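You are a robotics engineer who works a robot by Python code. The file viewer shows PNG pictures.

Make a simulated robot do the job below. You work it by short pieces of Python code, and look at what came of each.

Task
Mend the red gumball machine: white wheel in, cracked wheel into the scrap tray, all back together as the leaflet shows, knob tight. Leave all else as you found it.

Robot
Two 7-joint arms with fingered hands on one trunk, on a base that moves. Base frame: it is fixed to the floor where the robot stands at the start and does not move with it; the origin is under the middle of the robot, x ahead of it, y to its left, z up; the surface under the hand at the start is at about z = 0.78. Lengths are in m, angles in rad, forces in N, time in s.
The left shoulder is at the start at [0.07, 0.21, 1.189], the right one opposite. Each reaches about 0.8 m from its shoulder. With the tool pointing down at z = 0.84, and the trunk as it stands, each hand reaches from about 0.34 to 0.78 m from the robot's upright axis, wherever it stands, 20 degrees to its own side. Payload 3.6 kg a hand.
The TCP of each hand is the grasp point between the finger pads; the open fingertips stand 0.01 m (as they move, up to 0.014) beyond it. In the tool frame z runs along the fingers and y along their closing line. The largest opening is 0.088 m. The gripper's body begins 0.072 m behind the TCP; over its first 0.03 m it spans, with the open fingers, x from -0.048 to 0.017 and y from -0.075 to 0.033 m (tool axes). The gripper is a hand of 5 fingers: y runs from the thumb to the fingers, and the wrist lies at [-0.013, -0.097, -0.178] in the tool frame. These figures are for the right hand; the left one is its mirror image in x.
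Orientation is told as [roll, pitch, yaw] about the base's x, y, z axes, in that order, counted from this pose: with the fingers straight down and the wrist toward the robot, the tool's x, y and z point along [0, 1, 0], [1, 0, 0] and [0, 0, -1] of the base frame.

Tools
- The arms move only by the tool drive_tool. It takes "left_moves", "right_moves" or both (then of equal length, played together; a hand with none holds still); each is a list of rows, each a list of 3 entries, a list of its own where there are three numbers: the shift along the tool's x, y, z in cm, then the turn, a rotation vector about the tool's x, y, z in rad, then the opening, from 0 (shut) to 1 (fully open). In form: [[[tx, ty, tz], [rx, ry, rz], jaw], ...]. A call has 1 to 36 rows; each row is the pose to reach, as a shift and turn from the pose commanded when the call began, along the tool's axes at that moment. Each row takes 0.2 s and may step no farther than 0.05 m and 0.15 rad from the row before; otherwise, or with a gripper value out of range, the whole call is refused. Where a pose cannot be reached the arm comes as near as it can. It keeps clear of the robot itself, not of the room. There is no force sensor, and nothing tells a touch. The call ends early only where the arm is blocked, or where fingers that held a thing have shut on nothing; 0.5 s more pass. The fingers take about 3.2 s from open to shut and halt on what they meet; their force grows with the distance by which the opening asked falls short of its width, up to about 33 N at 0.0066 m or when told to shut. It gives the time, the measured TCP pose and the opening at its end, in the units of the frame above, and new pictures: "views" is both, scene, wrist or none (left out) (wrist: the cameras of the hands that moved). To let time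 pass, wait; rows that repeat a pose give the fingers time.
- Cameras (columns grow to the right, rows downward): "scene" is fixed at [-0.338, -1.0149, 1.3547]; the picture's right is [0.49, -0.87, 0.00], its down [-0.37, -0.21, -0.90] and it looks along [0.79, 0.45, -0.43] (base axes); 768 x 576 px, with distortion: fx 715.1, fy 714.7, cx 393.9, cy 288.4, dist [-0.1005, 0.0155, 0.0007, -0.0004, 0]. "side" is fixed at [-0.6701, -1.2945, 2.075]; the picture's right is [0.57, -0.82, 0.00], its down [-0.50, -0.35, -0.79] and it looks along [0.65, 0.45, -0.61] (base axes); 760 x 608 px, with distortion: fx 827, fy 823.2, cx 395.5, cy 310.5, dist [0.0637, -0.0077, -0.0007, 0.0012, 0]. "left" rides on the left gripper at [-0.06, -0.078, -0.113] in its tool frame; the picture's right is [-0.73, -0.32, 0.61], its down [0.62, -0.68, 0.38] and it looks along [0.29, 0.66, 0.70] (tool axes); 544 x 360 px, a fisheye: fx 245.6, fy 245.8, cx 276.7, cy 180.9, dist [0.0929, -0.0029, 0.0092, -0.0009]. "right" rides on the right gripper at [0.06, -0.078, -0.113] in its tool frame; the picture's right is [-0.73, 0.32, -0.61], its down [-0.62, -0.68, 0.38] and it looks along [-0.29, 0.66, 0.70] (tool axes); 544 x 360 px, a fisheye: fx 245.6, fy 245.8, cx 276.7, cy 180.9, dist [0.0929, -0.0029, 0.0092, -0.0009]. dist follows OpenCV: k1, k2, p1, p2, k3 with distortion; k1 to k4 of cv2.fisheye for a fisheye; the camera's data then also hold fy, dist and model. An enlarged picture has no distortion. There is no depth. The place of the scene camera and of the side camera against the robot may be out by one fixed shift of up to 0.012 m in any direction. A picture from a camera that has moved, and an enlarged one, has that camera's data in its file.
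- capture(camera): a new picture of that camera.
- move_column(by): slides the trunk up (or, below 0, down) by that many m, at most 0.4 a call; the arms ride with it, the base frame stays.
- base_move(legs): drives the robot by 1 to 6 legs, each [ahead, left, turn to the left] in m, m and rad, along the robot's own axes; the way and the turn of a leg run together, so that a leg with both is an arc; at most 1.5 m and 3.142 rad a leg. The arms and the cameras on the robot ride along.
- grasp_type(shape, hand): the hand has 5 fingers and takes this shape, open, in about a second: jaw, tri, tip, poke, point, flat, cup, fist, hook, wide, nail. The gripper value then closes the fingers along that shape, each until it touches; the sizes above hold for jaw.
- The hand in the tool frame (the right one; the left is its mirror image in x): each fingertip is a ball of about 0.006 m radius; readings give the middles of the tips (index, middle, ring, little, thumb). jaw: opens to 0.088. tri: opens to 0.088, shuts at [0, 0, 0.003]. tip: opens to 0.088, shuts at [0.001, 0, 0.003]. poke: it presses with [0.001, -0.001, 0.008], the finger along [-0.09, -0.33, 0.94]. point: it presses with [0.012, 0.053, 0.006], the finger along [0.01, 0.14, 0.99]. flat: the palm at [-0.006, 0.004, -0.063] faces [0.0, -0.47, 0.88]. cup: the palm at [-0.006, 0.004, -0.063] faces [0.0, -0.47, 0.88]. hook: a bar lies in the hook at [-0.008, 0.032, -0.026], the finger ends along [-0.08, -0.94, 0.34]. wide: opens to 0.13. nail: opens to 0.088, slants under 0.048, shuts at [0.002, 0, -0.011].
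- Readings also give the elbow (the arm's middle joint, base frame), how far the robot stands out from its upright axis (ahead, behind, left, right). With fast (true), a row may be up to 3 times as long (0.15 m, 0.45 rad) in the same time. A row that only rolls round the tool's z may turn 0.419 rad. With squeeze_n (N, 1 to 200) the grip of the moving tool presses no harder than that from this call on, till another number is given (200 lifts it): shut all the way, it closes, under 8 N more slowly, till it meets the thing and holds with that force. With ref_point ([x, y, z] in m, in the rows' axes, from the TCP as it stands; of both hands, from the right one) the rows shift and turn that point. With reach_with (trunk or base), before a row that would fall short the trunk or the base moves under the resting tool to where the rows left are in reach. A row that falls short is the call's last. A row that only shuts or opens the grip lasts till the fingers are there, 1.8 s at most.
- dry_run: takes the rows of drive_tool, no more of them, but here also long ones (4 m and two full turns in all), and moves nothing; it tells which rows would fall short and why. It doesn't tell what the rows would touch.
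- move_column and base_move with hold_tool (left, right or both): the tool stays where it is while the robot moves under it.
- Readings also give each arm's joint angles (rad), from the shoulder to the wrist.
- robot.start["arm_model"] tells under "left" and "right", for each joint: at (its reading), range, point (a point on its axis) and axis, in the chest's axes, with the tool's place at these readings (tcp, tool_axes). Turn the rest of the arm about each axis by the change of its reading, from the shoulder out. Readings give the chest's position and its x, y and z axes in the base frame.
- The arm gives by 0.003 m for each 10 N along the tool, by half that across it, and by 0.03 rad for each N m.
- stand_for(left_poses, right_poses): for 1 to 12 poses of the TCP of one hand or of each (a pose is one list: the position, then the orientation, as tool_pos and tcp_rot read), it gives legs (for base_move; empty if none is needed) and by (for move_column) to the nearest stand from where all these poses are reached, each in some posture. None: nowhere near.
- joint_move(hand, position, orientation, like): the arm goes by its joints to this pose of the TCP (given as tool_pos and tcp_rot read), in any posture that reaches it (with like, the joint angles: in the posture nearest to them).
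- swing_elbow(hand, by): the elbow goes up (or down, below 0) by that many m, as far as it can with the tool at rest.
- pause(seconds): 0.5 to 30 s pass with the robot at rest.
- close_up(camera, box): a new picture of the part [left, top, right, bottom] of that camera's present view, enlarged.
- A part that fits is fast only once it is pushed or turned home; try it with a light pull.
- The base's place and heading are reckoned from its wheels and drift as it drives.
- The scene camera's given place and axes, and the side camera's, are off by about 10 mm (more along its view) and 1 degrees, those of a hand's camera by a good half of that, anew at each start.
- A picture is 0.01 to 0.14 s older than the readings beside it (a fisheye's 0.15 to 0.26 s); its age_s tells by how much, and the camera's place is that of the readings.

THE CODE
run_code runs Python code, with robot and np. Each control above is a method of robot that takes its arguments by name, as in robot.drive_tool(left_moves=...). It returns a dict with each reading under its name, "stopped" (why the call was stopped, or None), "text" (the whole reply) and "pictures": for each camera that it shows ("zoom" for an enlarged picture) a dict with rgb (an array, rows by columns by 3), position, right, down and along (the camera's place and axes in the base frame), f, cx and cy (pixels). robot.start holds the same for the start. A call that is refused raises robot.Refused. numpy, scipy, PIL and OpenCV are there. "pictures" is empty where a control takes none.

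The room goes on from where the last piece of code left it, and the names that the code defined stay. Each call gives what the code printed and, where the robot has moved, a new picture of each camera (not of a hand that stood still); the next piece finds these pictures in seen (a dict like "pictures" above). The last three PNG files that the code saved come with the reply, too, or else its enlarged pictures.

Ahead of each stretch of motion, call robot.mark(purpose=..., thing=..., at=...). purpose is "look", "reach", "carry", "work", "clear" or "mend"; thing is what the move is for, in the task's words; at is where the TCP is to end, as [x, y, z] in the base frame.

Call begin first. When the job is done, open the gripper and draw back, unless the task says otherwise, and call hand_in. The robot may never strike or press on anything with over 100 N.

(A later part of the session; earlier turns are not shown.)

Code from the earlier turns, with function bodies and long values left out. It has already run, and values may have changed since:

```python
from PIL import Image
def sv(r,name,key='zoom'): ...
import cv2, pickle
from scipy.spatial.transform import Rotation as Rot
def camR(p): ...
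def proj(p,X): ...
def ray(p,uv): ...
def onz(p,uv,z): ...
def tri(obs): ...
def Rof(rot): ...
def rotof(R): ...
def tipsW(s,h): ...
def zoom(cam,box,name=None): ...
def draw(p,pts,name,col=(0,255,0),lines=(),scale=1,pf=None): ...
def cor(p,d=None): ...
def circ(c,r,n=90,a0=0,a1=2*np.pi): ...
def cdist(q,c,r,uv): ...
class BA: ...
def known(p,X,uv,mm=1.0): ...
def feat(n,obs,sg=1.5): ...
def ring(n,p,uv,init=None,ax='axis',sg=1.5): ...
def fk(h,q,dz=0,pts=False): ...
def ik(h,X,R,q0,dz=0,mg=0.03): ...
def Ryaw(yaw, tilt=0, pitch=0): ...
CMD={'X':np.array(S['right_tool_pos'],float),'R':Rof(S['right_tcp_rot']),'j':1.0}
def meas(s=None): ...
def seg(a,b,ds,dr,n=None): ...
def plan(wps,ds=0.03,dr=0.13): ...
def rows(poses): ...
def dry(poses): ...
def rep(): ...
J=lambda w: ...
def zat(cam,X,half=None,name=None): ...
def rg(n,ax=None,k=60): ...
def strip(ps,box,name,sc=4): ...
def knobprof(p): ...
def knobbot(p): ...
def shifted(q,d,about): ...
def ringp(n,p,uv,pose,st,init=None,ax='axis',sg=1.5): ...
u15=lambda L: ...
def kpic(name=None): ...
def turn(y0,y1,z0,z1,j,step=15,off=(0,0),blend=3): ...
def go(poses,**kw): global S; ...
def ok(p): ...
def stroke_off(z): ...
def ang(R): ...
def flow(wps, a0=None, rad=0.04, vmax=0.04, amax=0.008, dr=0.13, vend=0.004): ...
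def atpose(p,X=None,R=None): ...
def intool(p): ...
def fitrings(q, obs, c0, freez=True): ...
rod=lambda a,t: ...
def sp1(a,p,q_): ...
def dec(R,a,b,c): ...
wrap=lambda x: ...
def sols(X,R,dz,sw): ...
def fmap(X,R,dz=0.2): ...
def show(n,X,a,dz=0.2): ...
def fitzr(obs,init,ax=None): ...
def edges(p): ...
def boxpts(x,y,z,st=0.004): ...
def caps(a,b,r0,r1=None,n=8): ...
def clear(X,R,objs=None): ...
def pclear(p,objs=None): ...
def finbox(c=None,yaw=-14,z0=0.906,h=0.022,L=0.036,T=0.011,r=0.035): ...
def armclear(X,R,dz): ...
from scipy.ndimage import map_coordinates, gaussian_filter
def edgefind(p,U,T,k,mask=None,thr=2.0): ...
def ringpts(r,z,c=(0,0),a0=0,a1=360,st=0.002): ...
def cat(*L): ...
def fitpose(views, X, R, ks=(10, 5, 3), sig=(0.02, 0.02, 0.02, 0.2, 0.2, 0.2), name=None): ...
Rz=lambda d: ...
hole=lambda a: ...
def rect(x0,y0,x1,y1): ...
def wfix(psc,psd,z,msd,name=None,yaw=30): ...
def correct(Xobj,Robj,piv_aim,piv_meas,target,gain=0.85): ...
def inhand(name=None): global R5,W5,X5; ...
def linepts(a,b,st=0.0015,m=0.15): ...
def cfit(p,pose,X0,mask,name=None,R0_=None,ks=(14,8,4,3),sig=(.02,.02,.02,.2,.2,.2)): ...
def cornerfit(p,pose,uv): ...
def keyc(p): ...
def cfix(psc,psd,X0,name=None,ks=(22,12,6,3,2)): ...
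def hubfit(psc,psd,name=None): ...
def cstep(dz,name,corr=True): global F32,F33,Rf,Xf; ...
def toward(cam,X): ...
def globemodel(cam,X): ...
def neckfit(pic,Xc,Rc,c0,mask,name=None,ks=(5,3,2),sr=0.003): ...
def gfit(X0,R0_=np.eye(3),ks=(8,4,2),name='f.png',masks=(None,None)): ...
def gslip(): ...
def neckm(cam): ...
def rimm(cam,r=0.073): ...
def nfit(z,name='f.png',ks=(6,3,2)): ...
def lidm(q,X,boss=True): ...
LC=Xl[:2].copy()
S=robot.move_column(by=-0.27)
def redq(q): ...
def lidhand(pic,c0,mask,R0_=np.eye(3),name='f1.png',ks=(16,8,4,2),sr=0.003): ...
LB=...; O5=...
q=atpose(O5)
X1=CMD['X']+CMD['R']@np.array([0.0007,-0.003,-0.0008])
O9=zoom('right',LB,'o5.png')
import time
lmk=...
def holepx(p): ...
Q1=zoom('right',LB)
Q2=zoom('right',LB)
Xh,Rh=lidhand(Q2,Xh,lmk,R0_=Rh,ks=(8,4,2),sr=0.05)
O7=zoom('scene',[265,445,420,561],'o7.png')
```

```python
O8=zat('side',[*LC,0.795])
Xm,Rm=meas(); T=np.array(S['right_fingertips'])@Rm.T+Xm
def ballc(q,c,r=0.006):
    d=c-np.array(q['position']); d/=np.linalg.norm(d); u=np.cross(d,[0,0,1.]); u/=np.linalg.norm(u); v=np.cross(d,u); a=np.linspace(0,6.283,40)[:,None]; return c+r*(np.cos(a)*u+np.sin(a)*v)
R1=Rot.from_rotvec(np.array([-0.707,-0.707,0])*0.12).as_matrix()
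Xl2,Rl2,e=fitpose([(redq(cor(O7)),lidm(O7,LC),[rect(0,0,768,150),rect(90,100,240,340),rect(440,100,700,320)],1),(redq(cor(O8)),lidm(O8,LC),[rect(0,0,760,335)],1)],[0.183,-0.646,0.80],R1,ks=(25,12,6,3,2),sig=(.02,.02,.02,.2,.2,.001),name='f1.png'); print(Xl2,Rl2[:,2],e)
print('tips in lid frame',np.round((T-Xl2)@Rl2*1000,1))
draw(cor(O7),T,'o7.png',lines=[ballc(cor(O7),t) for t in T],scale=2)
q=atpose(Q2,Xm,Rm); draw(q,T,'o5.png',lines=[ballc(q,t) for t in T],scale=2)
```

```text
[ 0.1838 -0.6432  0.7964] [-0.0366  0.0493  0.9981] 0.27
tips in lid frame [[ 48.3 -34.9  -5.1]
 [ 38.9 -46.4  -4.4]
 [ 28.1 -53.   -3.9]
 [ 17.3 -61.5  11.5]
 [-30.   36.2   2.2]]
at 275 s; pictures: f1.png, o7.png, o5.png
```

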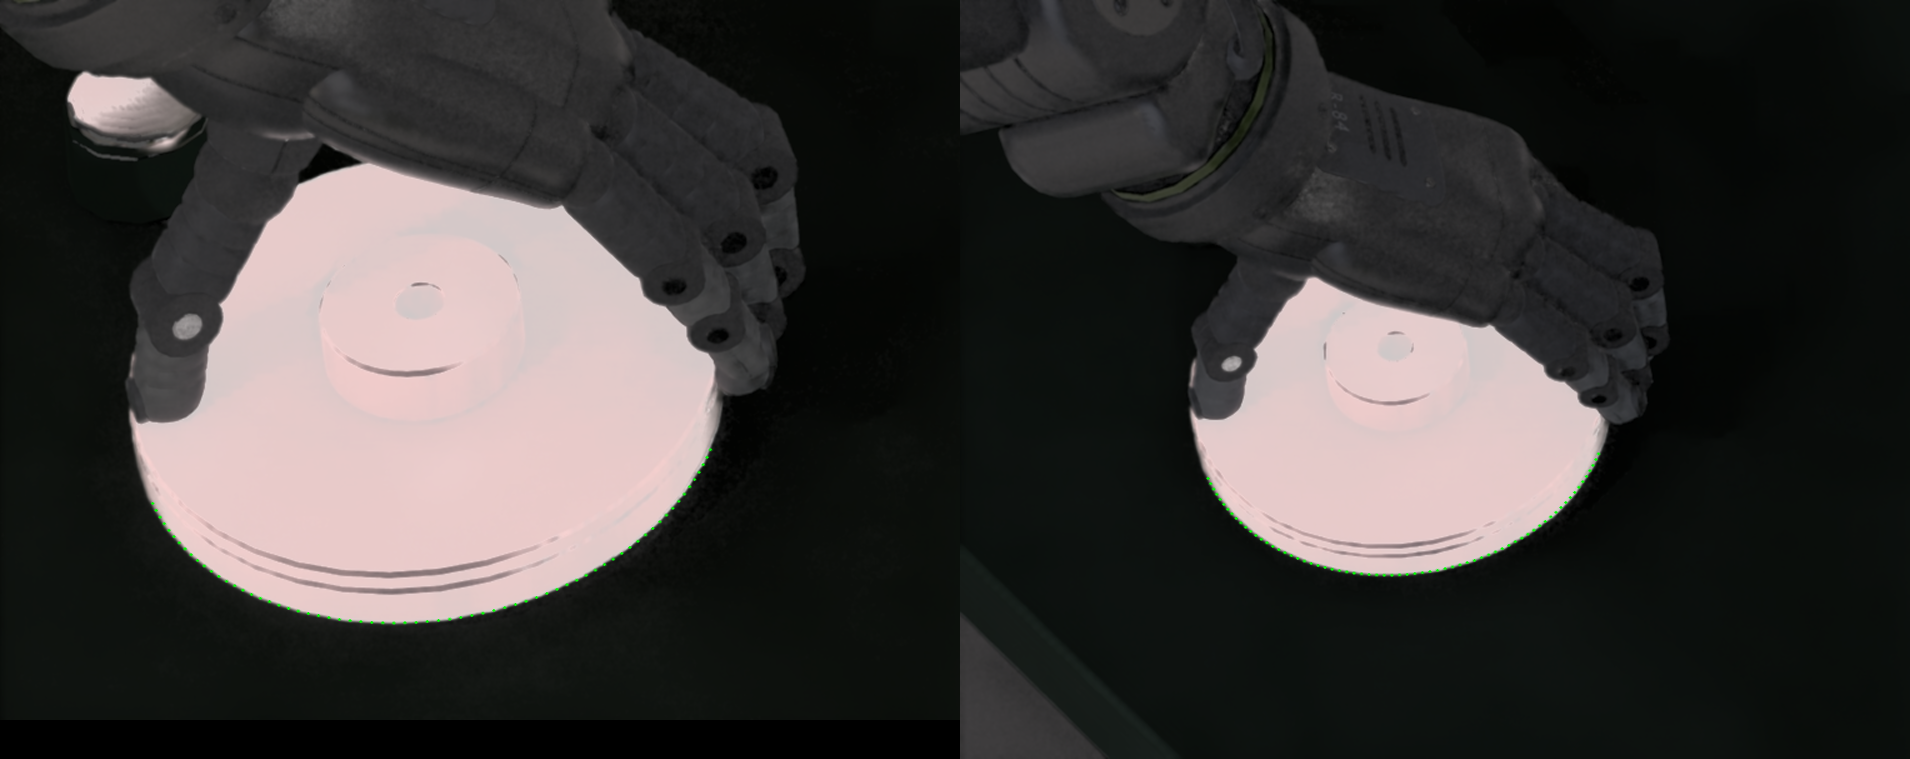

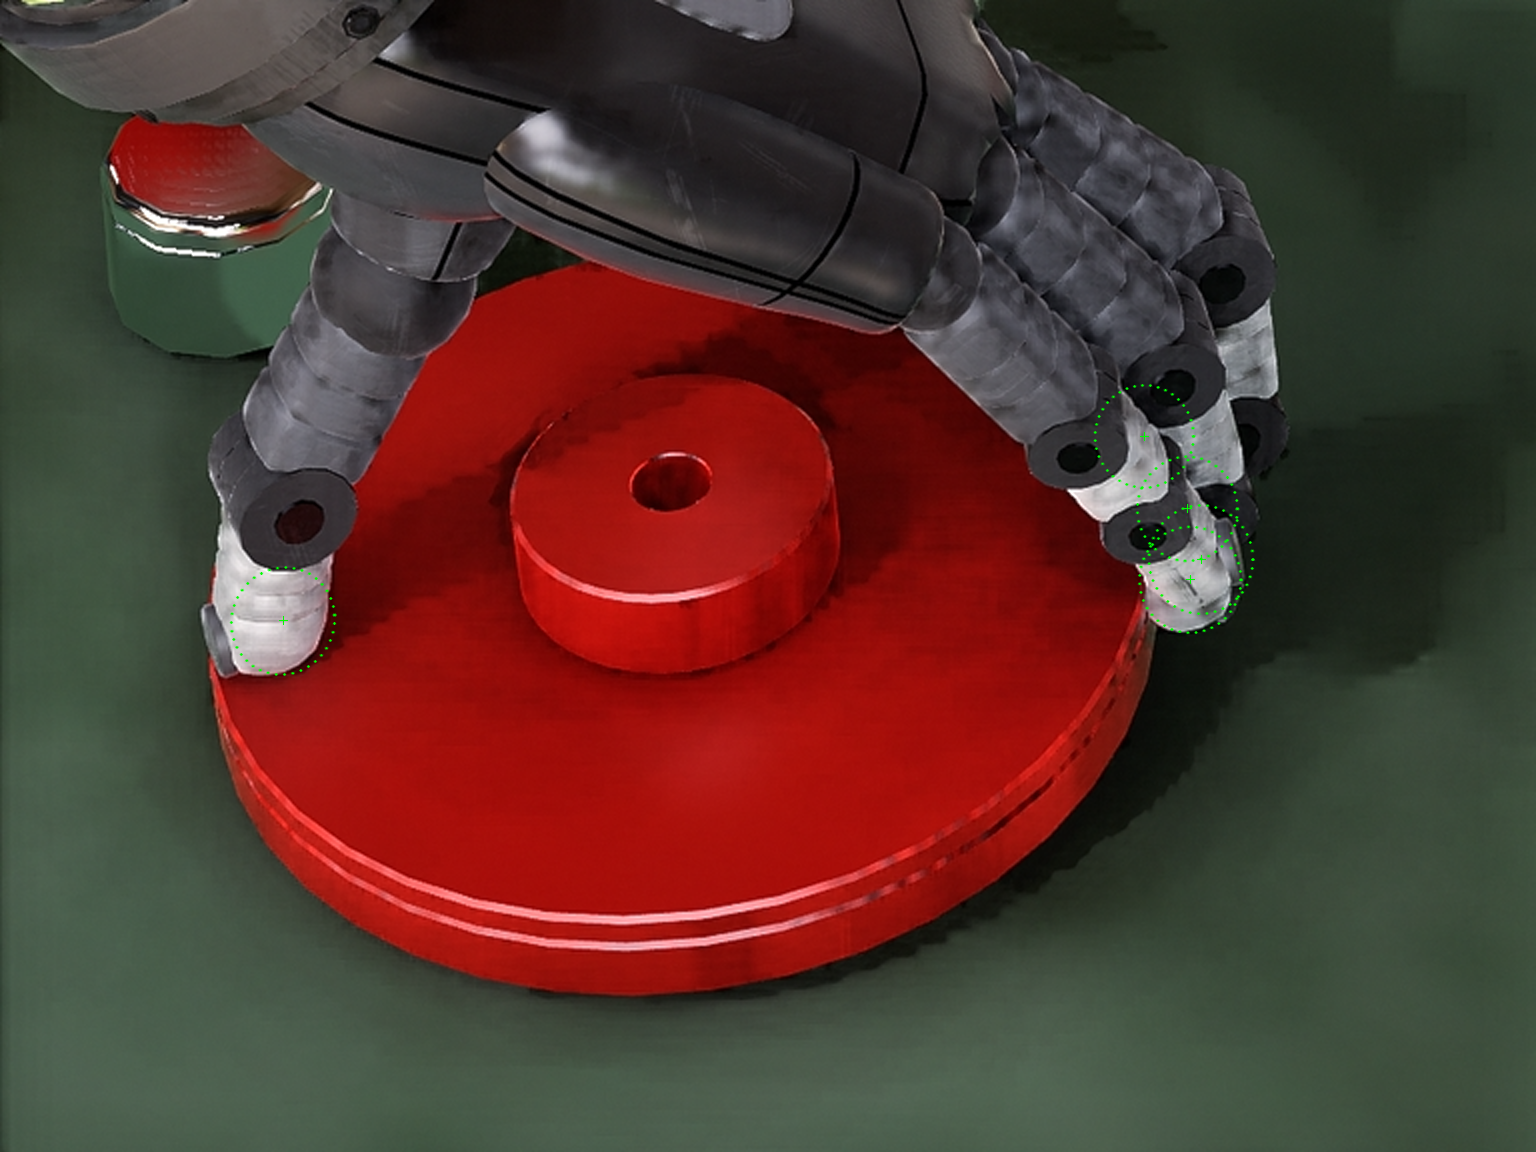

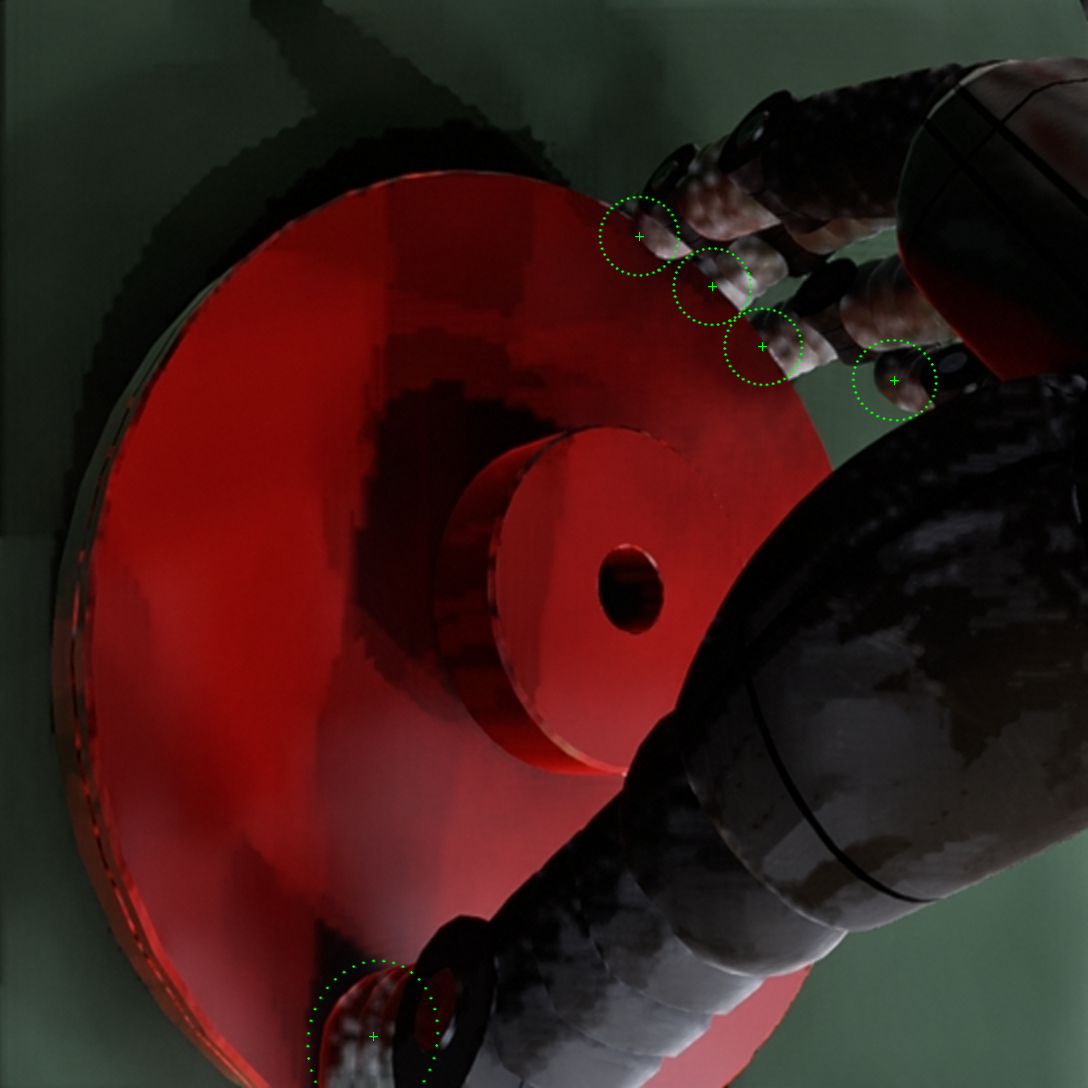

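```python
robot.mark(purpose='mend',thing='lid',at=[0.186,-0.645,0.799])
th=CMD['X']+CMD['R']@np.array([0,-0.0538,0.003])
best=None
for pt in (3.3,-3.3):
    Rn=Ryaw(-45,0,pt); Xn=th-Rn@np.array([0,-0.0538,0.003])
    if Xn[2]<CMD['X'][2]: best=(Xn,Rn)
Xn,Rn=best
go(plan([dict(X=Xn,R=Rn,n=2)])+[(Xn,Rn,0.84)],squeeze_n=22)
go(plan([dict(X=[0.189,-0.646,0.802],R=Ryaw(-45),n=1),dict(X=[0.186,-0.6445,0.813],R=Ryaw(-45),n=2)]))
S=robot.grasp_type(shape='tri',hand='right'); CMD['j']=1; rep()
def lidfix(c0,name='f2.png',masks=(None,None),ks=(16,8,4,2),sr=0.002,R0_=np.eye(3),h=(72,64)):
    a=zat('scene',c0,half=h[0]); b=zat('side',c0,half=h[1])
    X_,R_,e=fitpose([(redq(cor(a)),lidm(a,c0),masks[0],1),(redq(cor(b)),lidm(b,c0),masks[1],1)],c0,R0_,ks=ks,sig=(.02,.02,.02,sr,sr,.001),name=name); print('lid fixed',np.round(X_,4),np.round(R_[:,2],4),e); return X_,R_,a,b
Xl,Rl,a_,b_=lidfix(np.array([0.1838,-0.6432,0.7935]))
Q3=zat('right',Xl,half=95,name='o5.png')
lmk2=[[(170,544),(170,420),(260,390),(380,260),(430,200),(544,130),(544,544)],rect(320,0,544,180)]
Xh,Rh=lidhand(Q3,Xl+[0.003,-0.001,0.001],lmk2)
```

```text
["right joints allow a turn about the tool's z of: [2.967, -1.92]"]
t 277.0 stopped None 
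 pos [ 0.1917 -0.6457  0.79  ] err mm [-1.8  0.5 -1.7] rot err deg [0.1  0.18 0.2 ] w 0.1088 
 q [1.04, 2.124, -1.899, 1.822, 0.878, -0.286, 1.117] elbow [-0.0531, -0.4859, 1.1862] chest [0.0012, -0.0027, 1.1234] 
 tips [[0.0052, 0.0601, -0.0042], [-0.0091, 0.0609, -0.0031], [0.0001, -0.0609, -0.004]]
["right joints allow a turn about the tool's z of: [3.142, -2.094]"]
t 278.1 stopped None 
 pos [ 0.1831 -0.6439  0.8115] err mm [-2.9  0.6 -1.5] rot err deg [0.16 0.   0.14] w 0.1088 
 q [1.096, 2.217, -1.902, 1.892, 0.801, -0.297, 1.136] elbow [-0.0797, -0.4731, 1.1905] chest [0.001, -0.0026, 1.1234] 
 tips [[0.0052, 0.0601, -0.0042], [-0.0091, 0.0609, -0.0031], [0.0001, -0.0609, -0.004]]
t 279.0 stopped None 
 pos [ 0.1832 -0.6439  0.8114] err mm [-2.8  0.6 -1.6] rot err deg [0.16 0.   0.14] w 0.0853 
 q [1.096, 2.217, -1.901, 1.892, 0.801, -0.297, 1.136] elbow [-0.0797, -0.4731, 1.1905] chest [0.0011, -0.0027, 1.1234] 
 tips [[0.0064, 0.0507, 0.0021], [-0.0071, 0.0496, 0.0028], [0.0007, -0.0507, 0.0011]]
lid fixed [ 0.1791 -0.6393  0.7935] [-0.0048 -0.0066  1.    ] 0.46
lid [ 0.1818 -0.6401  0.7986] in tool [ 0.2 -6.1 14.4] axis [ 0.0004 -0.0612  0.9981] [-0.043   0.0435 -0.9981] 0.61
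at 279 s; pictures: scene, right, side, f2.png, o5.png, f1.png
```

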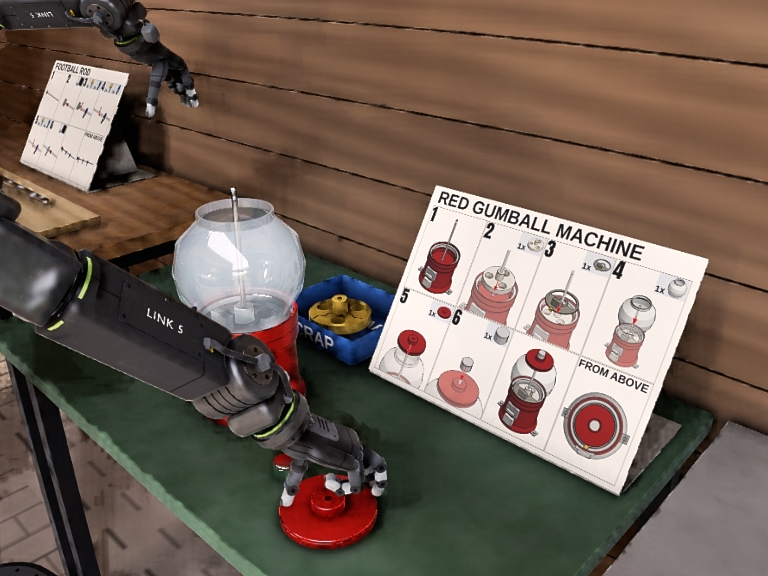

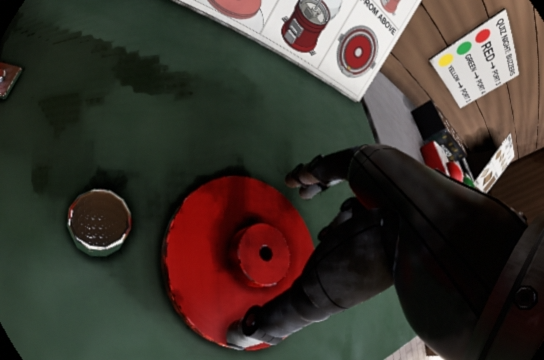

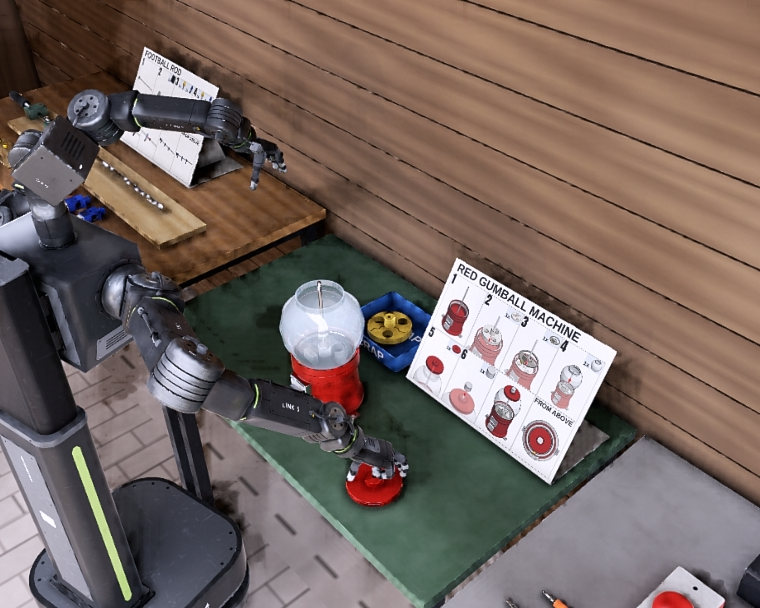

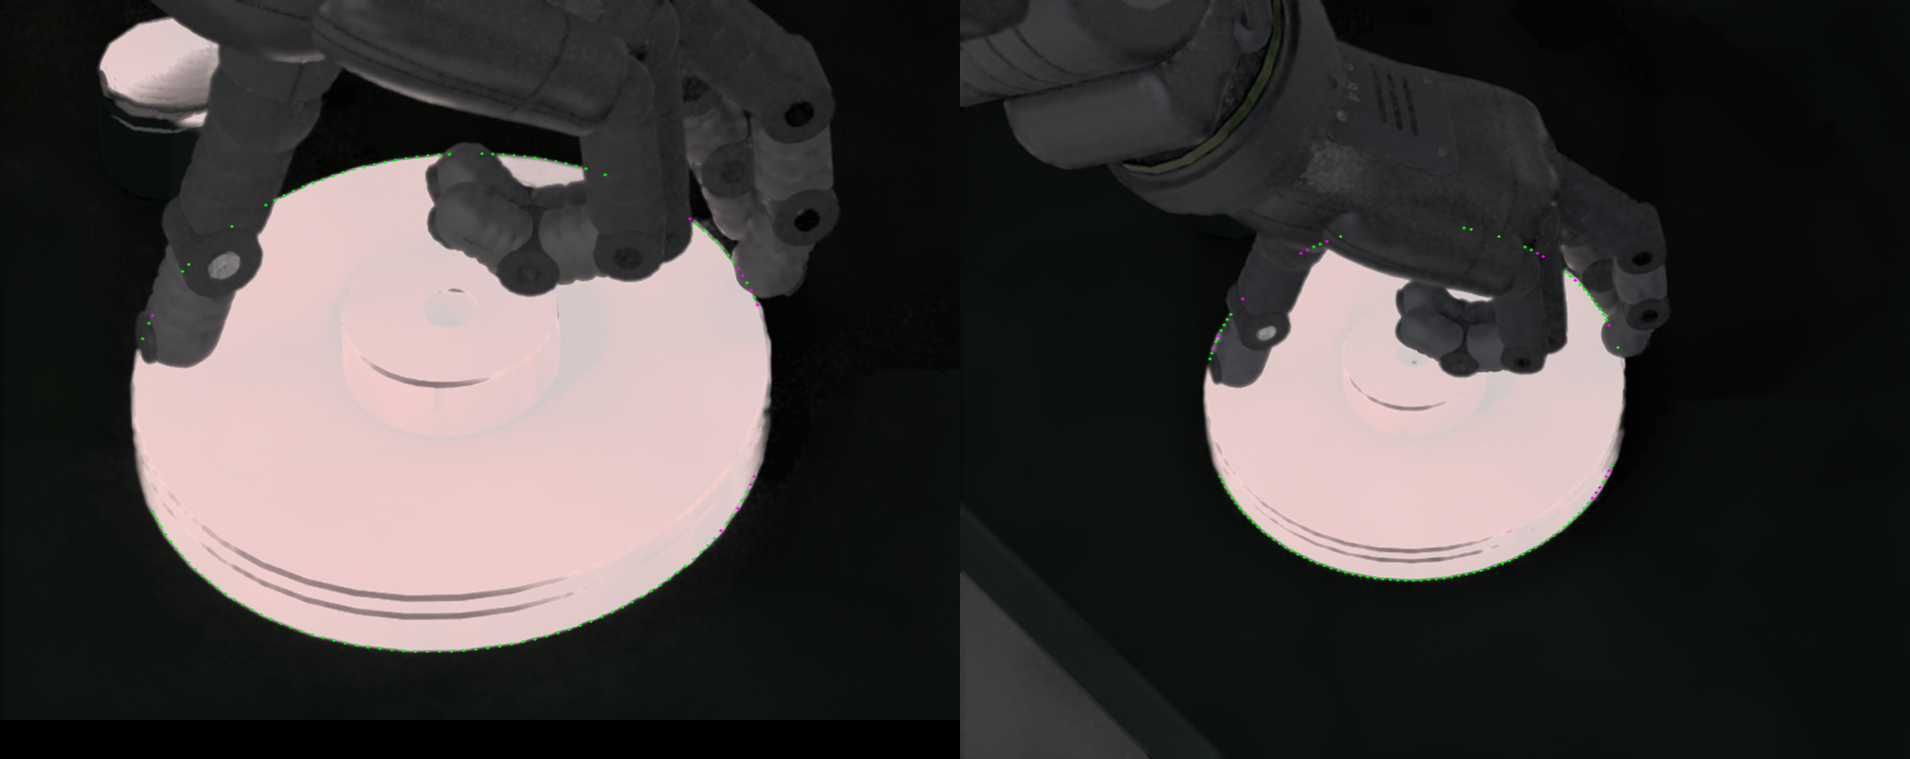

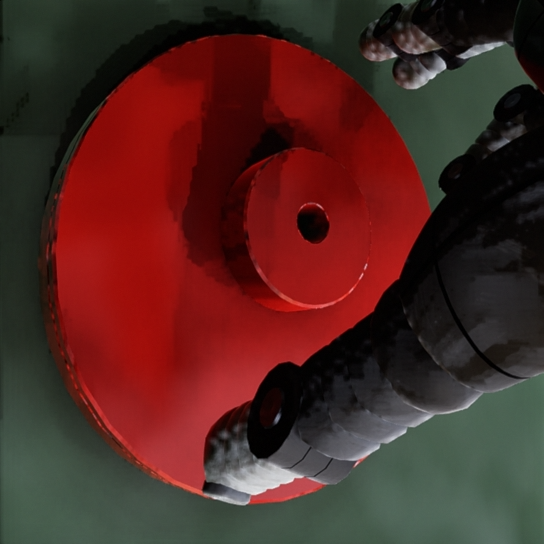

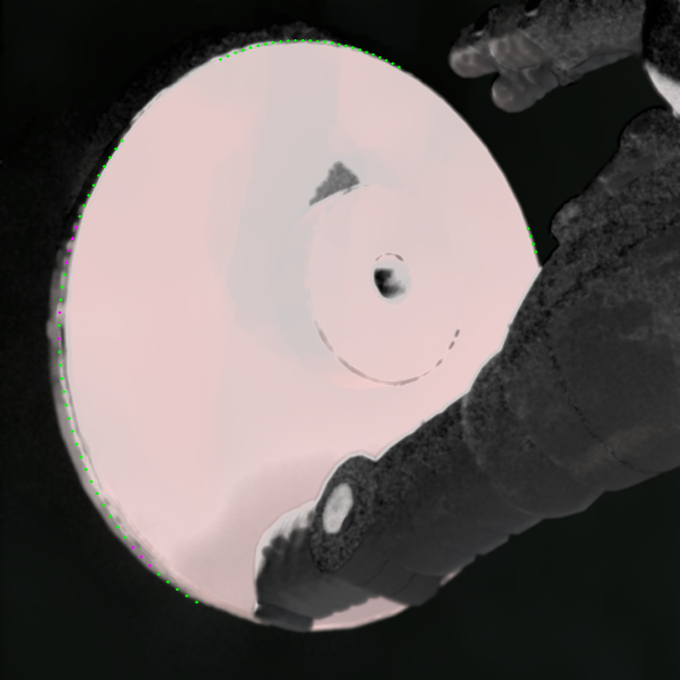

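```python
lmk2=[[(195,510),(195,420),(260,360),(400,260),(425,200),(544,130),(544,400),(370,470),(325,492),(255,495),(255,510)]]
Xh,Rh=lidhand(Q3,Xl+[0.003,-0.001,0.001],lmk2,ks=(5,3,2),sr=0.0003)
q=atpose(Q3); print('hole',proj(q,Xh+[0,0,0.0115]),onz(q,[313,223],Xh[2]+0.0115))
Xm,Rm=meas(); T=np.array(S['right_fingertips'])@CMD['R'].T+CMD['X']
draw(q,T,'o5.png',lines=[ballc(q,t) for t in T]+[circ(Xh+[0,0,0.0115],0.0187),circ(Xh,0.0187)],scale=2)
T2=T-(Xh-Xl); draw(cor(a_),T2,'o7.png',lines=[ballc(cor(a_),t) for t in T2],scale=2)
```

```text
lid [ 0.1829 -0.6393  0.7959] in tool [ 1.5 -5.8 17.1] axis [ 0.     -0.0001  1.    ] [-0.      0.0001 -1.    ] 0.4
hole [[311.7237 221.9683]] [ 0.1826 -0.6396  0.8074]
at 279 s; pictures: f1.png, o5.png, o7.png
```

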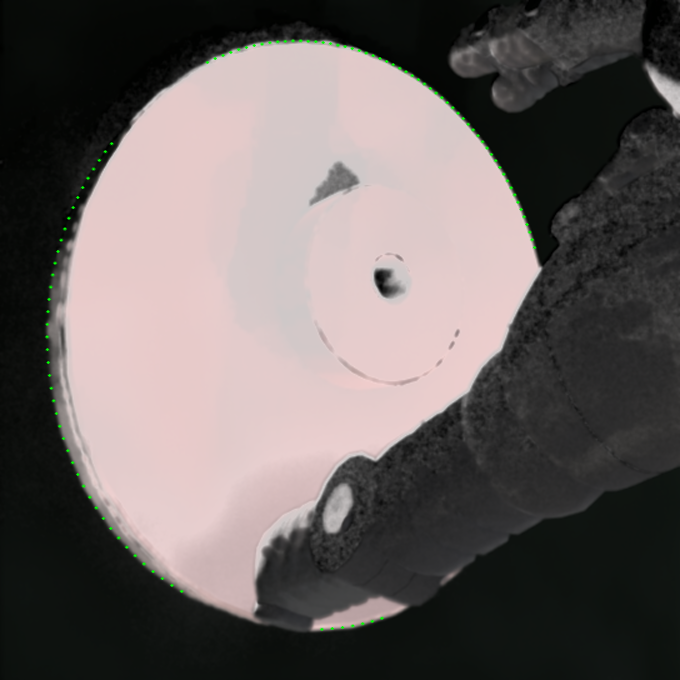

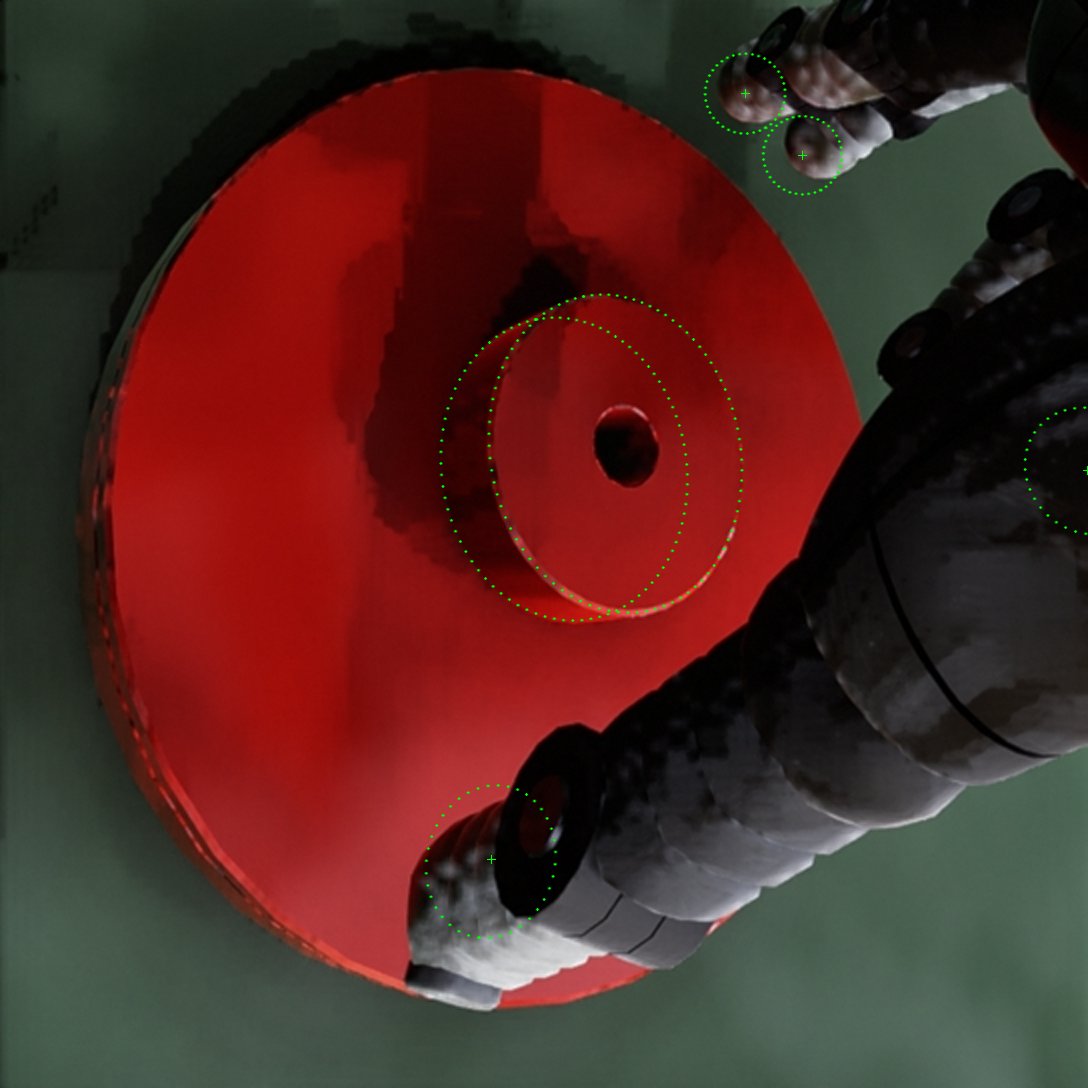

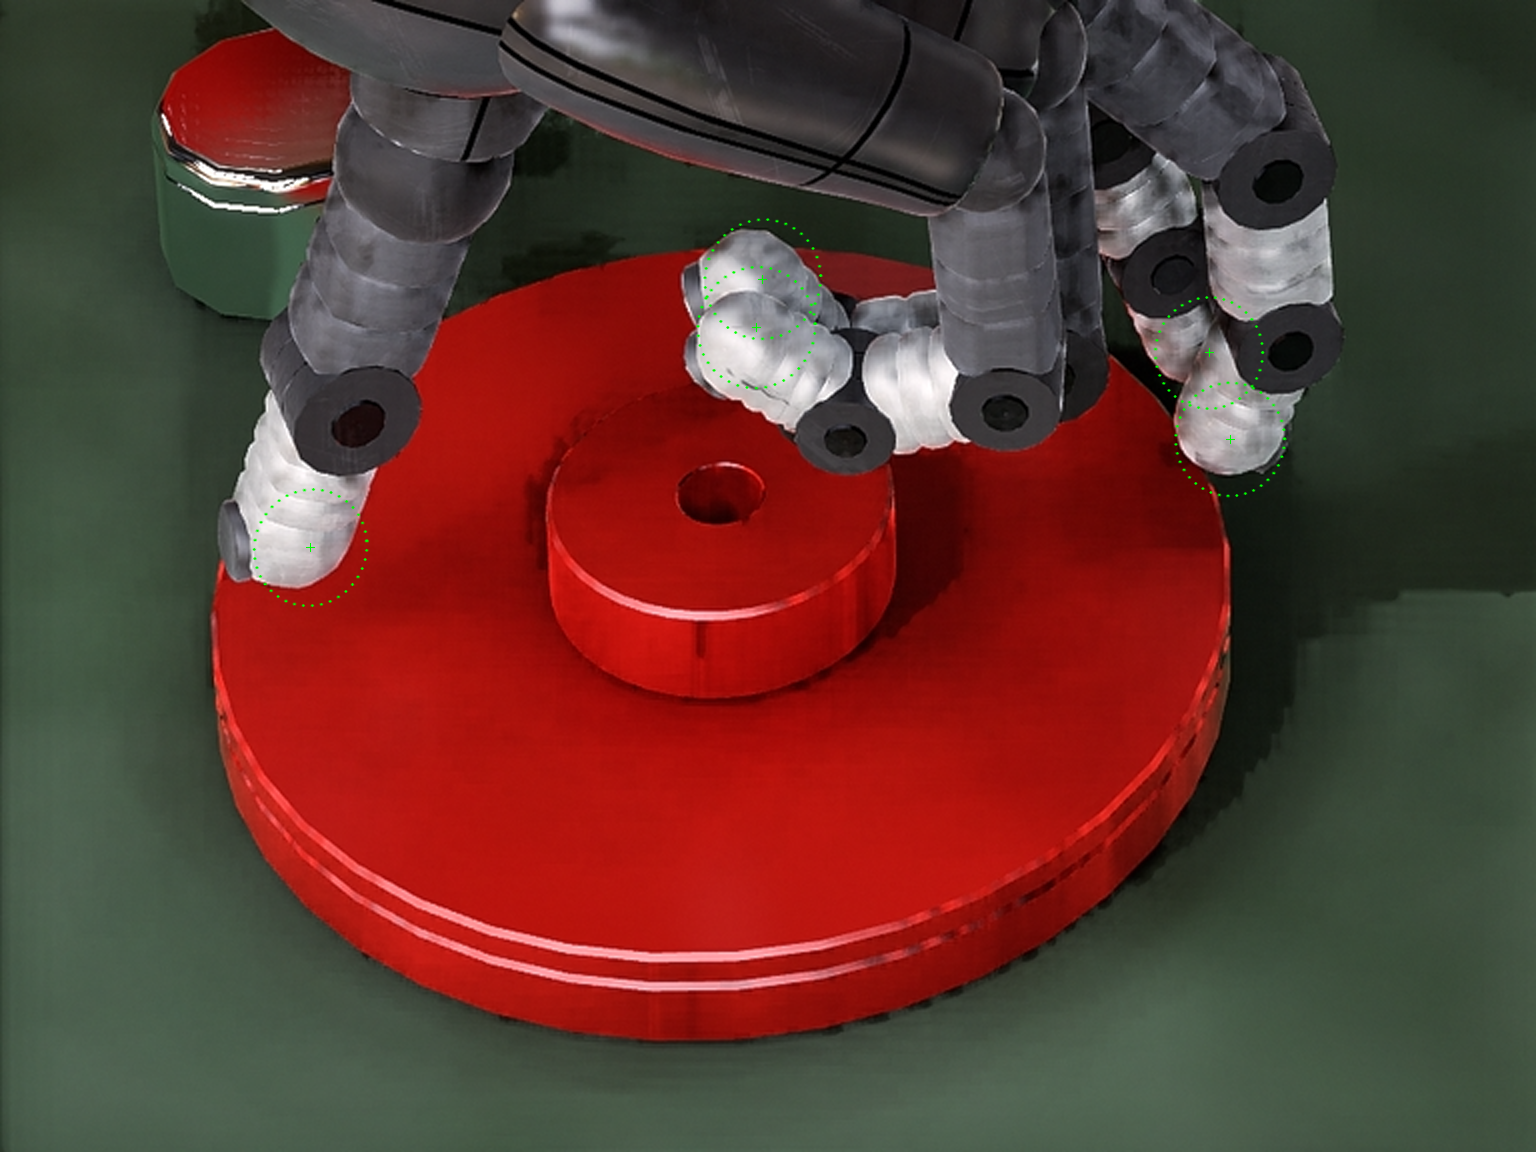

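```python
X1=CMD['X']+CMD['R']@np.array([0.0020,-0.0058,0.0045]); X2=X1+[0,0,-0.0062]
p=plan([dict(X=X1,j=0.56,n=6),dict(X=X2,j=0.52,n=3)])
go(p,squeeze_n=18)
def lidh2(pic,c0,name='f1.png',ks=(5,3,2),sr=0.0003,R0_=np.eye(3),mask=None):
    return lidhand(pic,c0,mask,R0_=R0_,name=name,ks=ks,sr=sr)
LB2=[150,145,360,355]
Q4=zoom('right',LB2,'o5.png'); Xh,Rh=lidh2(Q4,Xh)
Q5=zat('scene',Xl+[0,0,0.01],name='o7.png')
```

```text
["right joints allow a turn about the tool's z of: [3.316, -2.094]"]
t 281.4 stopped None 
 pos [ 0.1811 -0.6367  0.801 ] err mm [-2.2  2.3 -1.3] rot err deg [0.16 0.   0.14] w 0.0445 
 q [1.162, 2.22, -1.955, 1.904, 0.744, -0.321, 1.159] elbow [-0.0868, -0.4706, 1.1767] chest [0.0024, -0.002, 1.1229] 
 tips [[0.007, 0.0289, 0.0032], [-0.0068, 0.0286, 0.0028], [0.0003, -0.0282, 0.0032]]
lid [ 0.1815 -0.6409  0.7946] in tool [-2.6  0.   7.7] axis [ 0. -0.  1.] [-0.  0. -1.] 0.46
at 281 s; pictures: scene, right, side, o5.png, f1.png, o7.png
```

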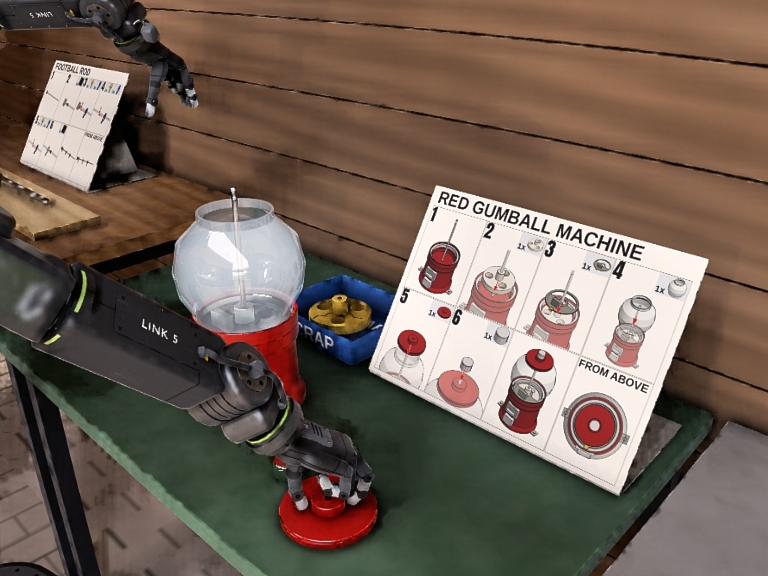

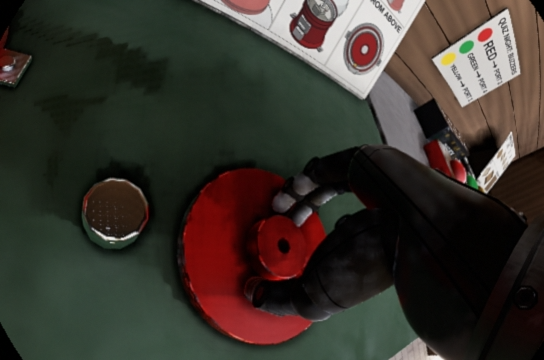

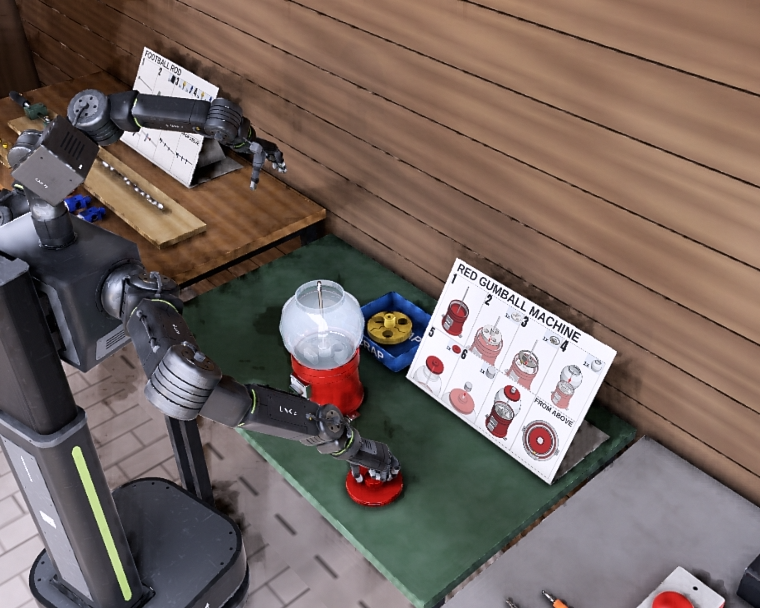

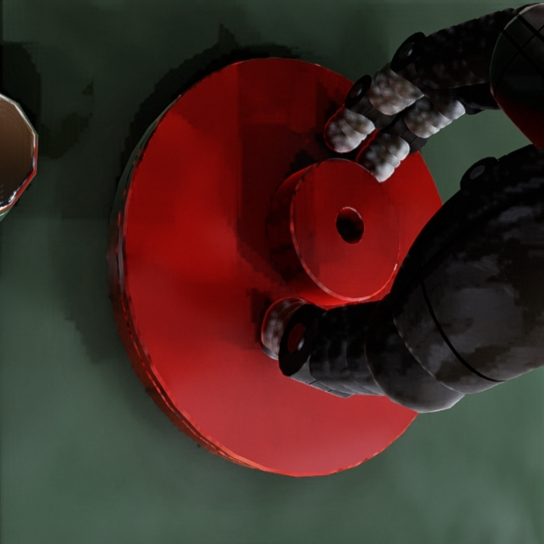

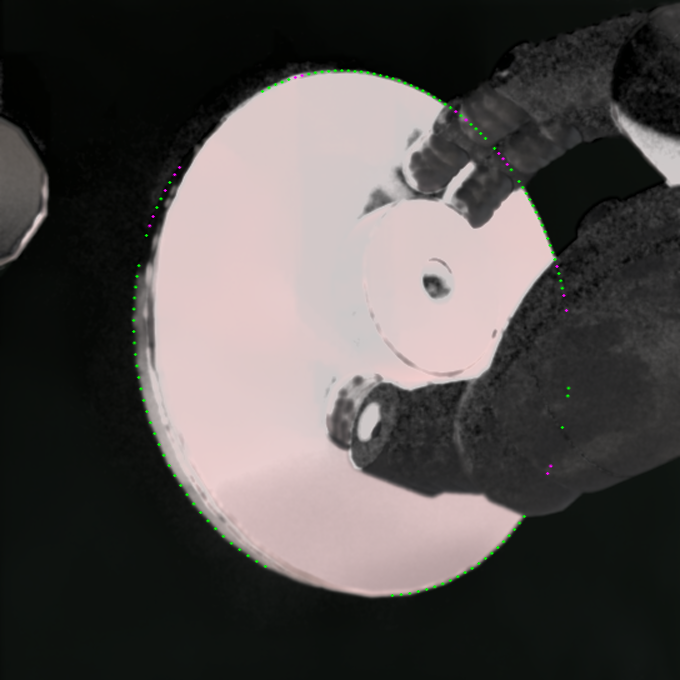

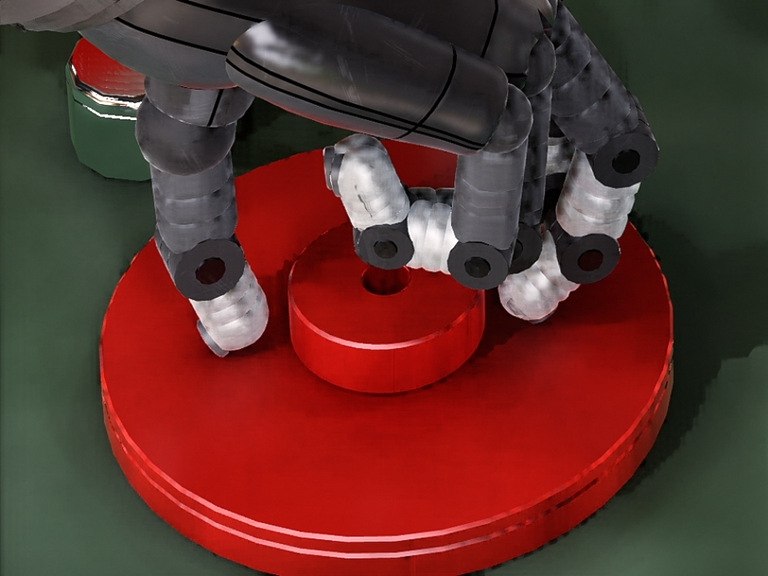

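```python
q=cor(Q5); off=Xh-Xl
def foot(x,y): 
    P=CMD['X']+CMD['R']@np.array([x,y,0])-off; P[2]=Xl[2]; return P
ln=[np.array([foot(0.0,y) for y in np.linspace(-0.04,-0.02,11)]),np.array([foot(-0.007,y) for y in np.linspace(0.02,0.04,11)])]
T=np.array(S['right_fingertips'])[[0,1,4]]@CMD['R'].T+CMD['X']-off
draw(q,T,'o7.png',lines=ln+[ballc(q,t) for t in T],scale=3)
im=Image.open('o7.png').crop((450,600,1950,1260)); im.save('o7.png')
Q6=zoom('right',[230,190,320,310],'o5.png')
```

```text
at 281 s; pictures: o7.png, o5.png
```

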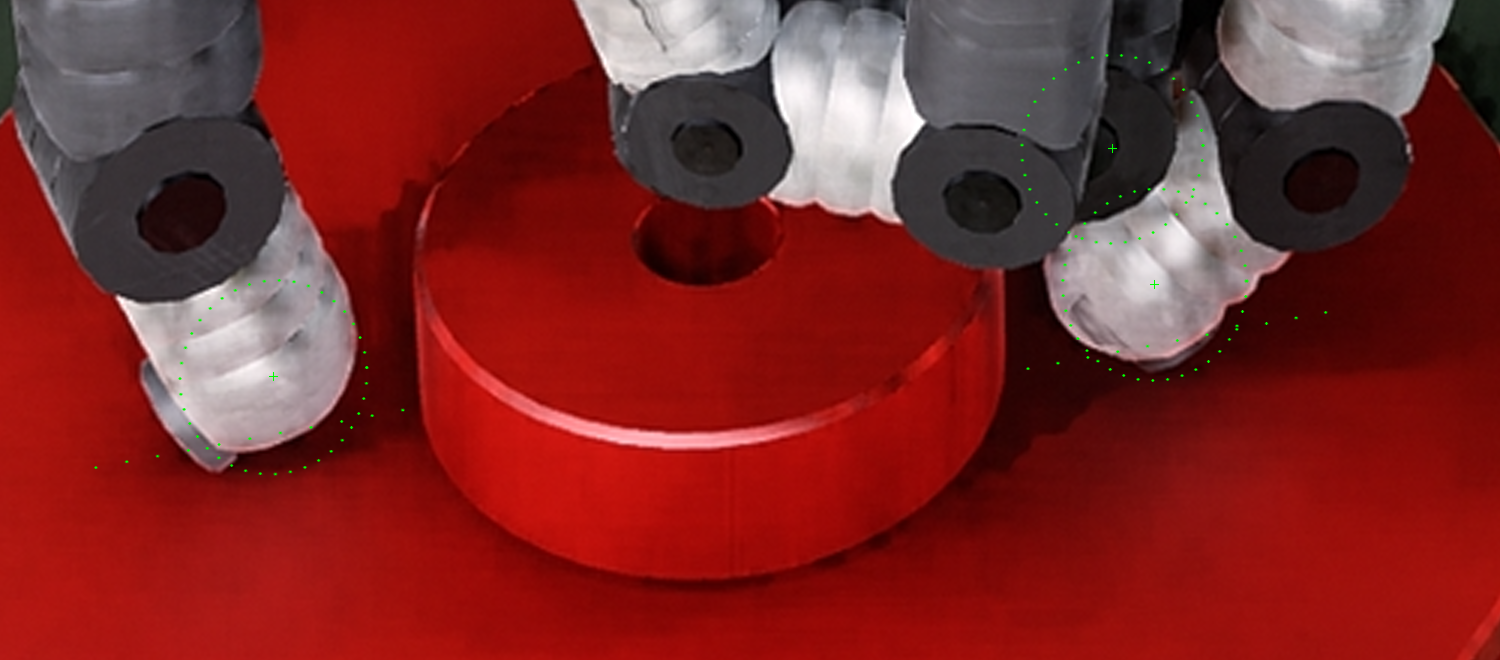

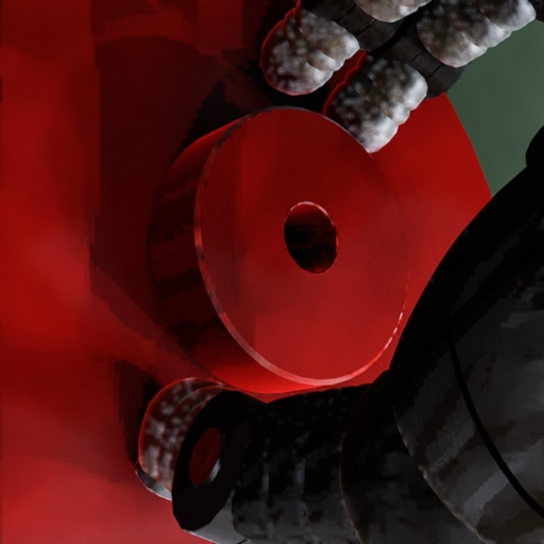

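```python
X1=CMD['X']+CMD['R']@np.array([-0.0015,0,0.0]); X2=X1+[0,0,-0.001]
go([(X1,CMD['R'],0.47),(X2,CMD['R'],0.43),(X2,CMD['R'],0)],squeeze_n=15)
lmk3=[[(335,60),(440,0),(544,0),(470,130),(425,165)],[(435,200),(544,130),(544,400),(415,425),(390,380),(390,290)]]
Q7=zoom('right',LB2,'o5.png'); Xh,Rh=lidh2(Q7,Xh,mask=lmk3,sr=0.003)
Q8=zat('scene',Xl+[0,0,0.01],name='o7.png')
```

```text
["right joints allow a turn about the tool's z of: [3.316, -2.094]"]
t 283.0 stopped None 
 pos [ 0.1817 -0.6379  0.8012] err mm [-0.6  2.1 -0.1] rot err deg [ 0.12 -0.12  0.14] w 0.0305 
 q [1.164, 2.218, -1.96, 1.899, 0.744, -0.314, 1.159] elbow [-0.0861, -0.4742, 1.1813] chest [0.0012, -0.0004, 1.1234] 
 tips [[0.0066, 0.0207, 0.0038], [-0.0068, 0.022, 0.0021], [0.0018, -0.0193, 0.0019]]
lid [ 0.1815 -0.642   0.7941] in tool [-2.   0.9  7.2] axis [ 0.0089 -0.0069  0.9999] [ 0.0014  0.0111 -0.9999] 0.46
at 283 s; pictures: scene, right, side, o5.png, f1.png, o7.png
```

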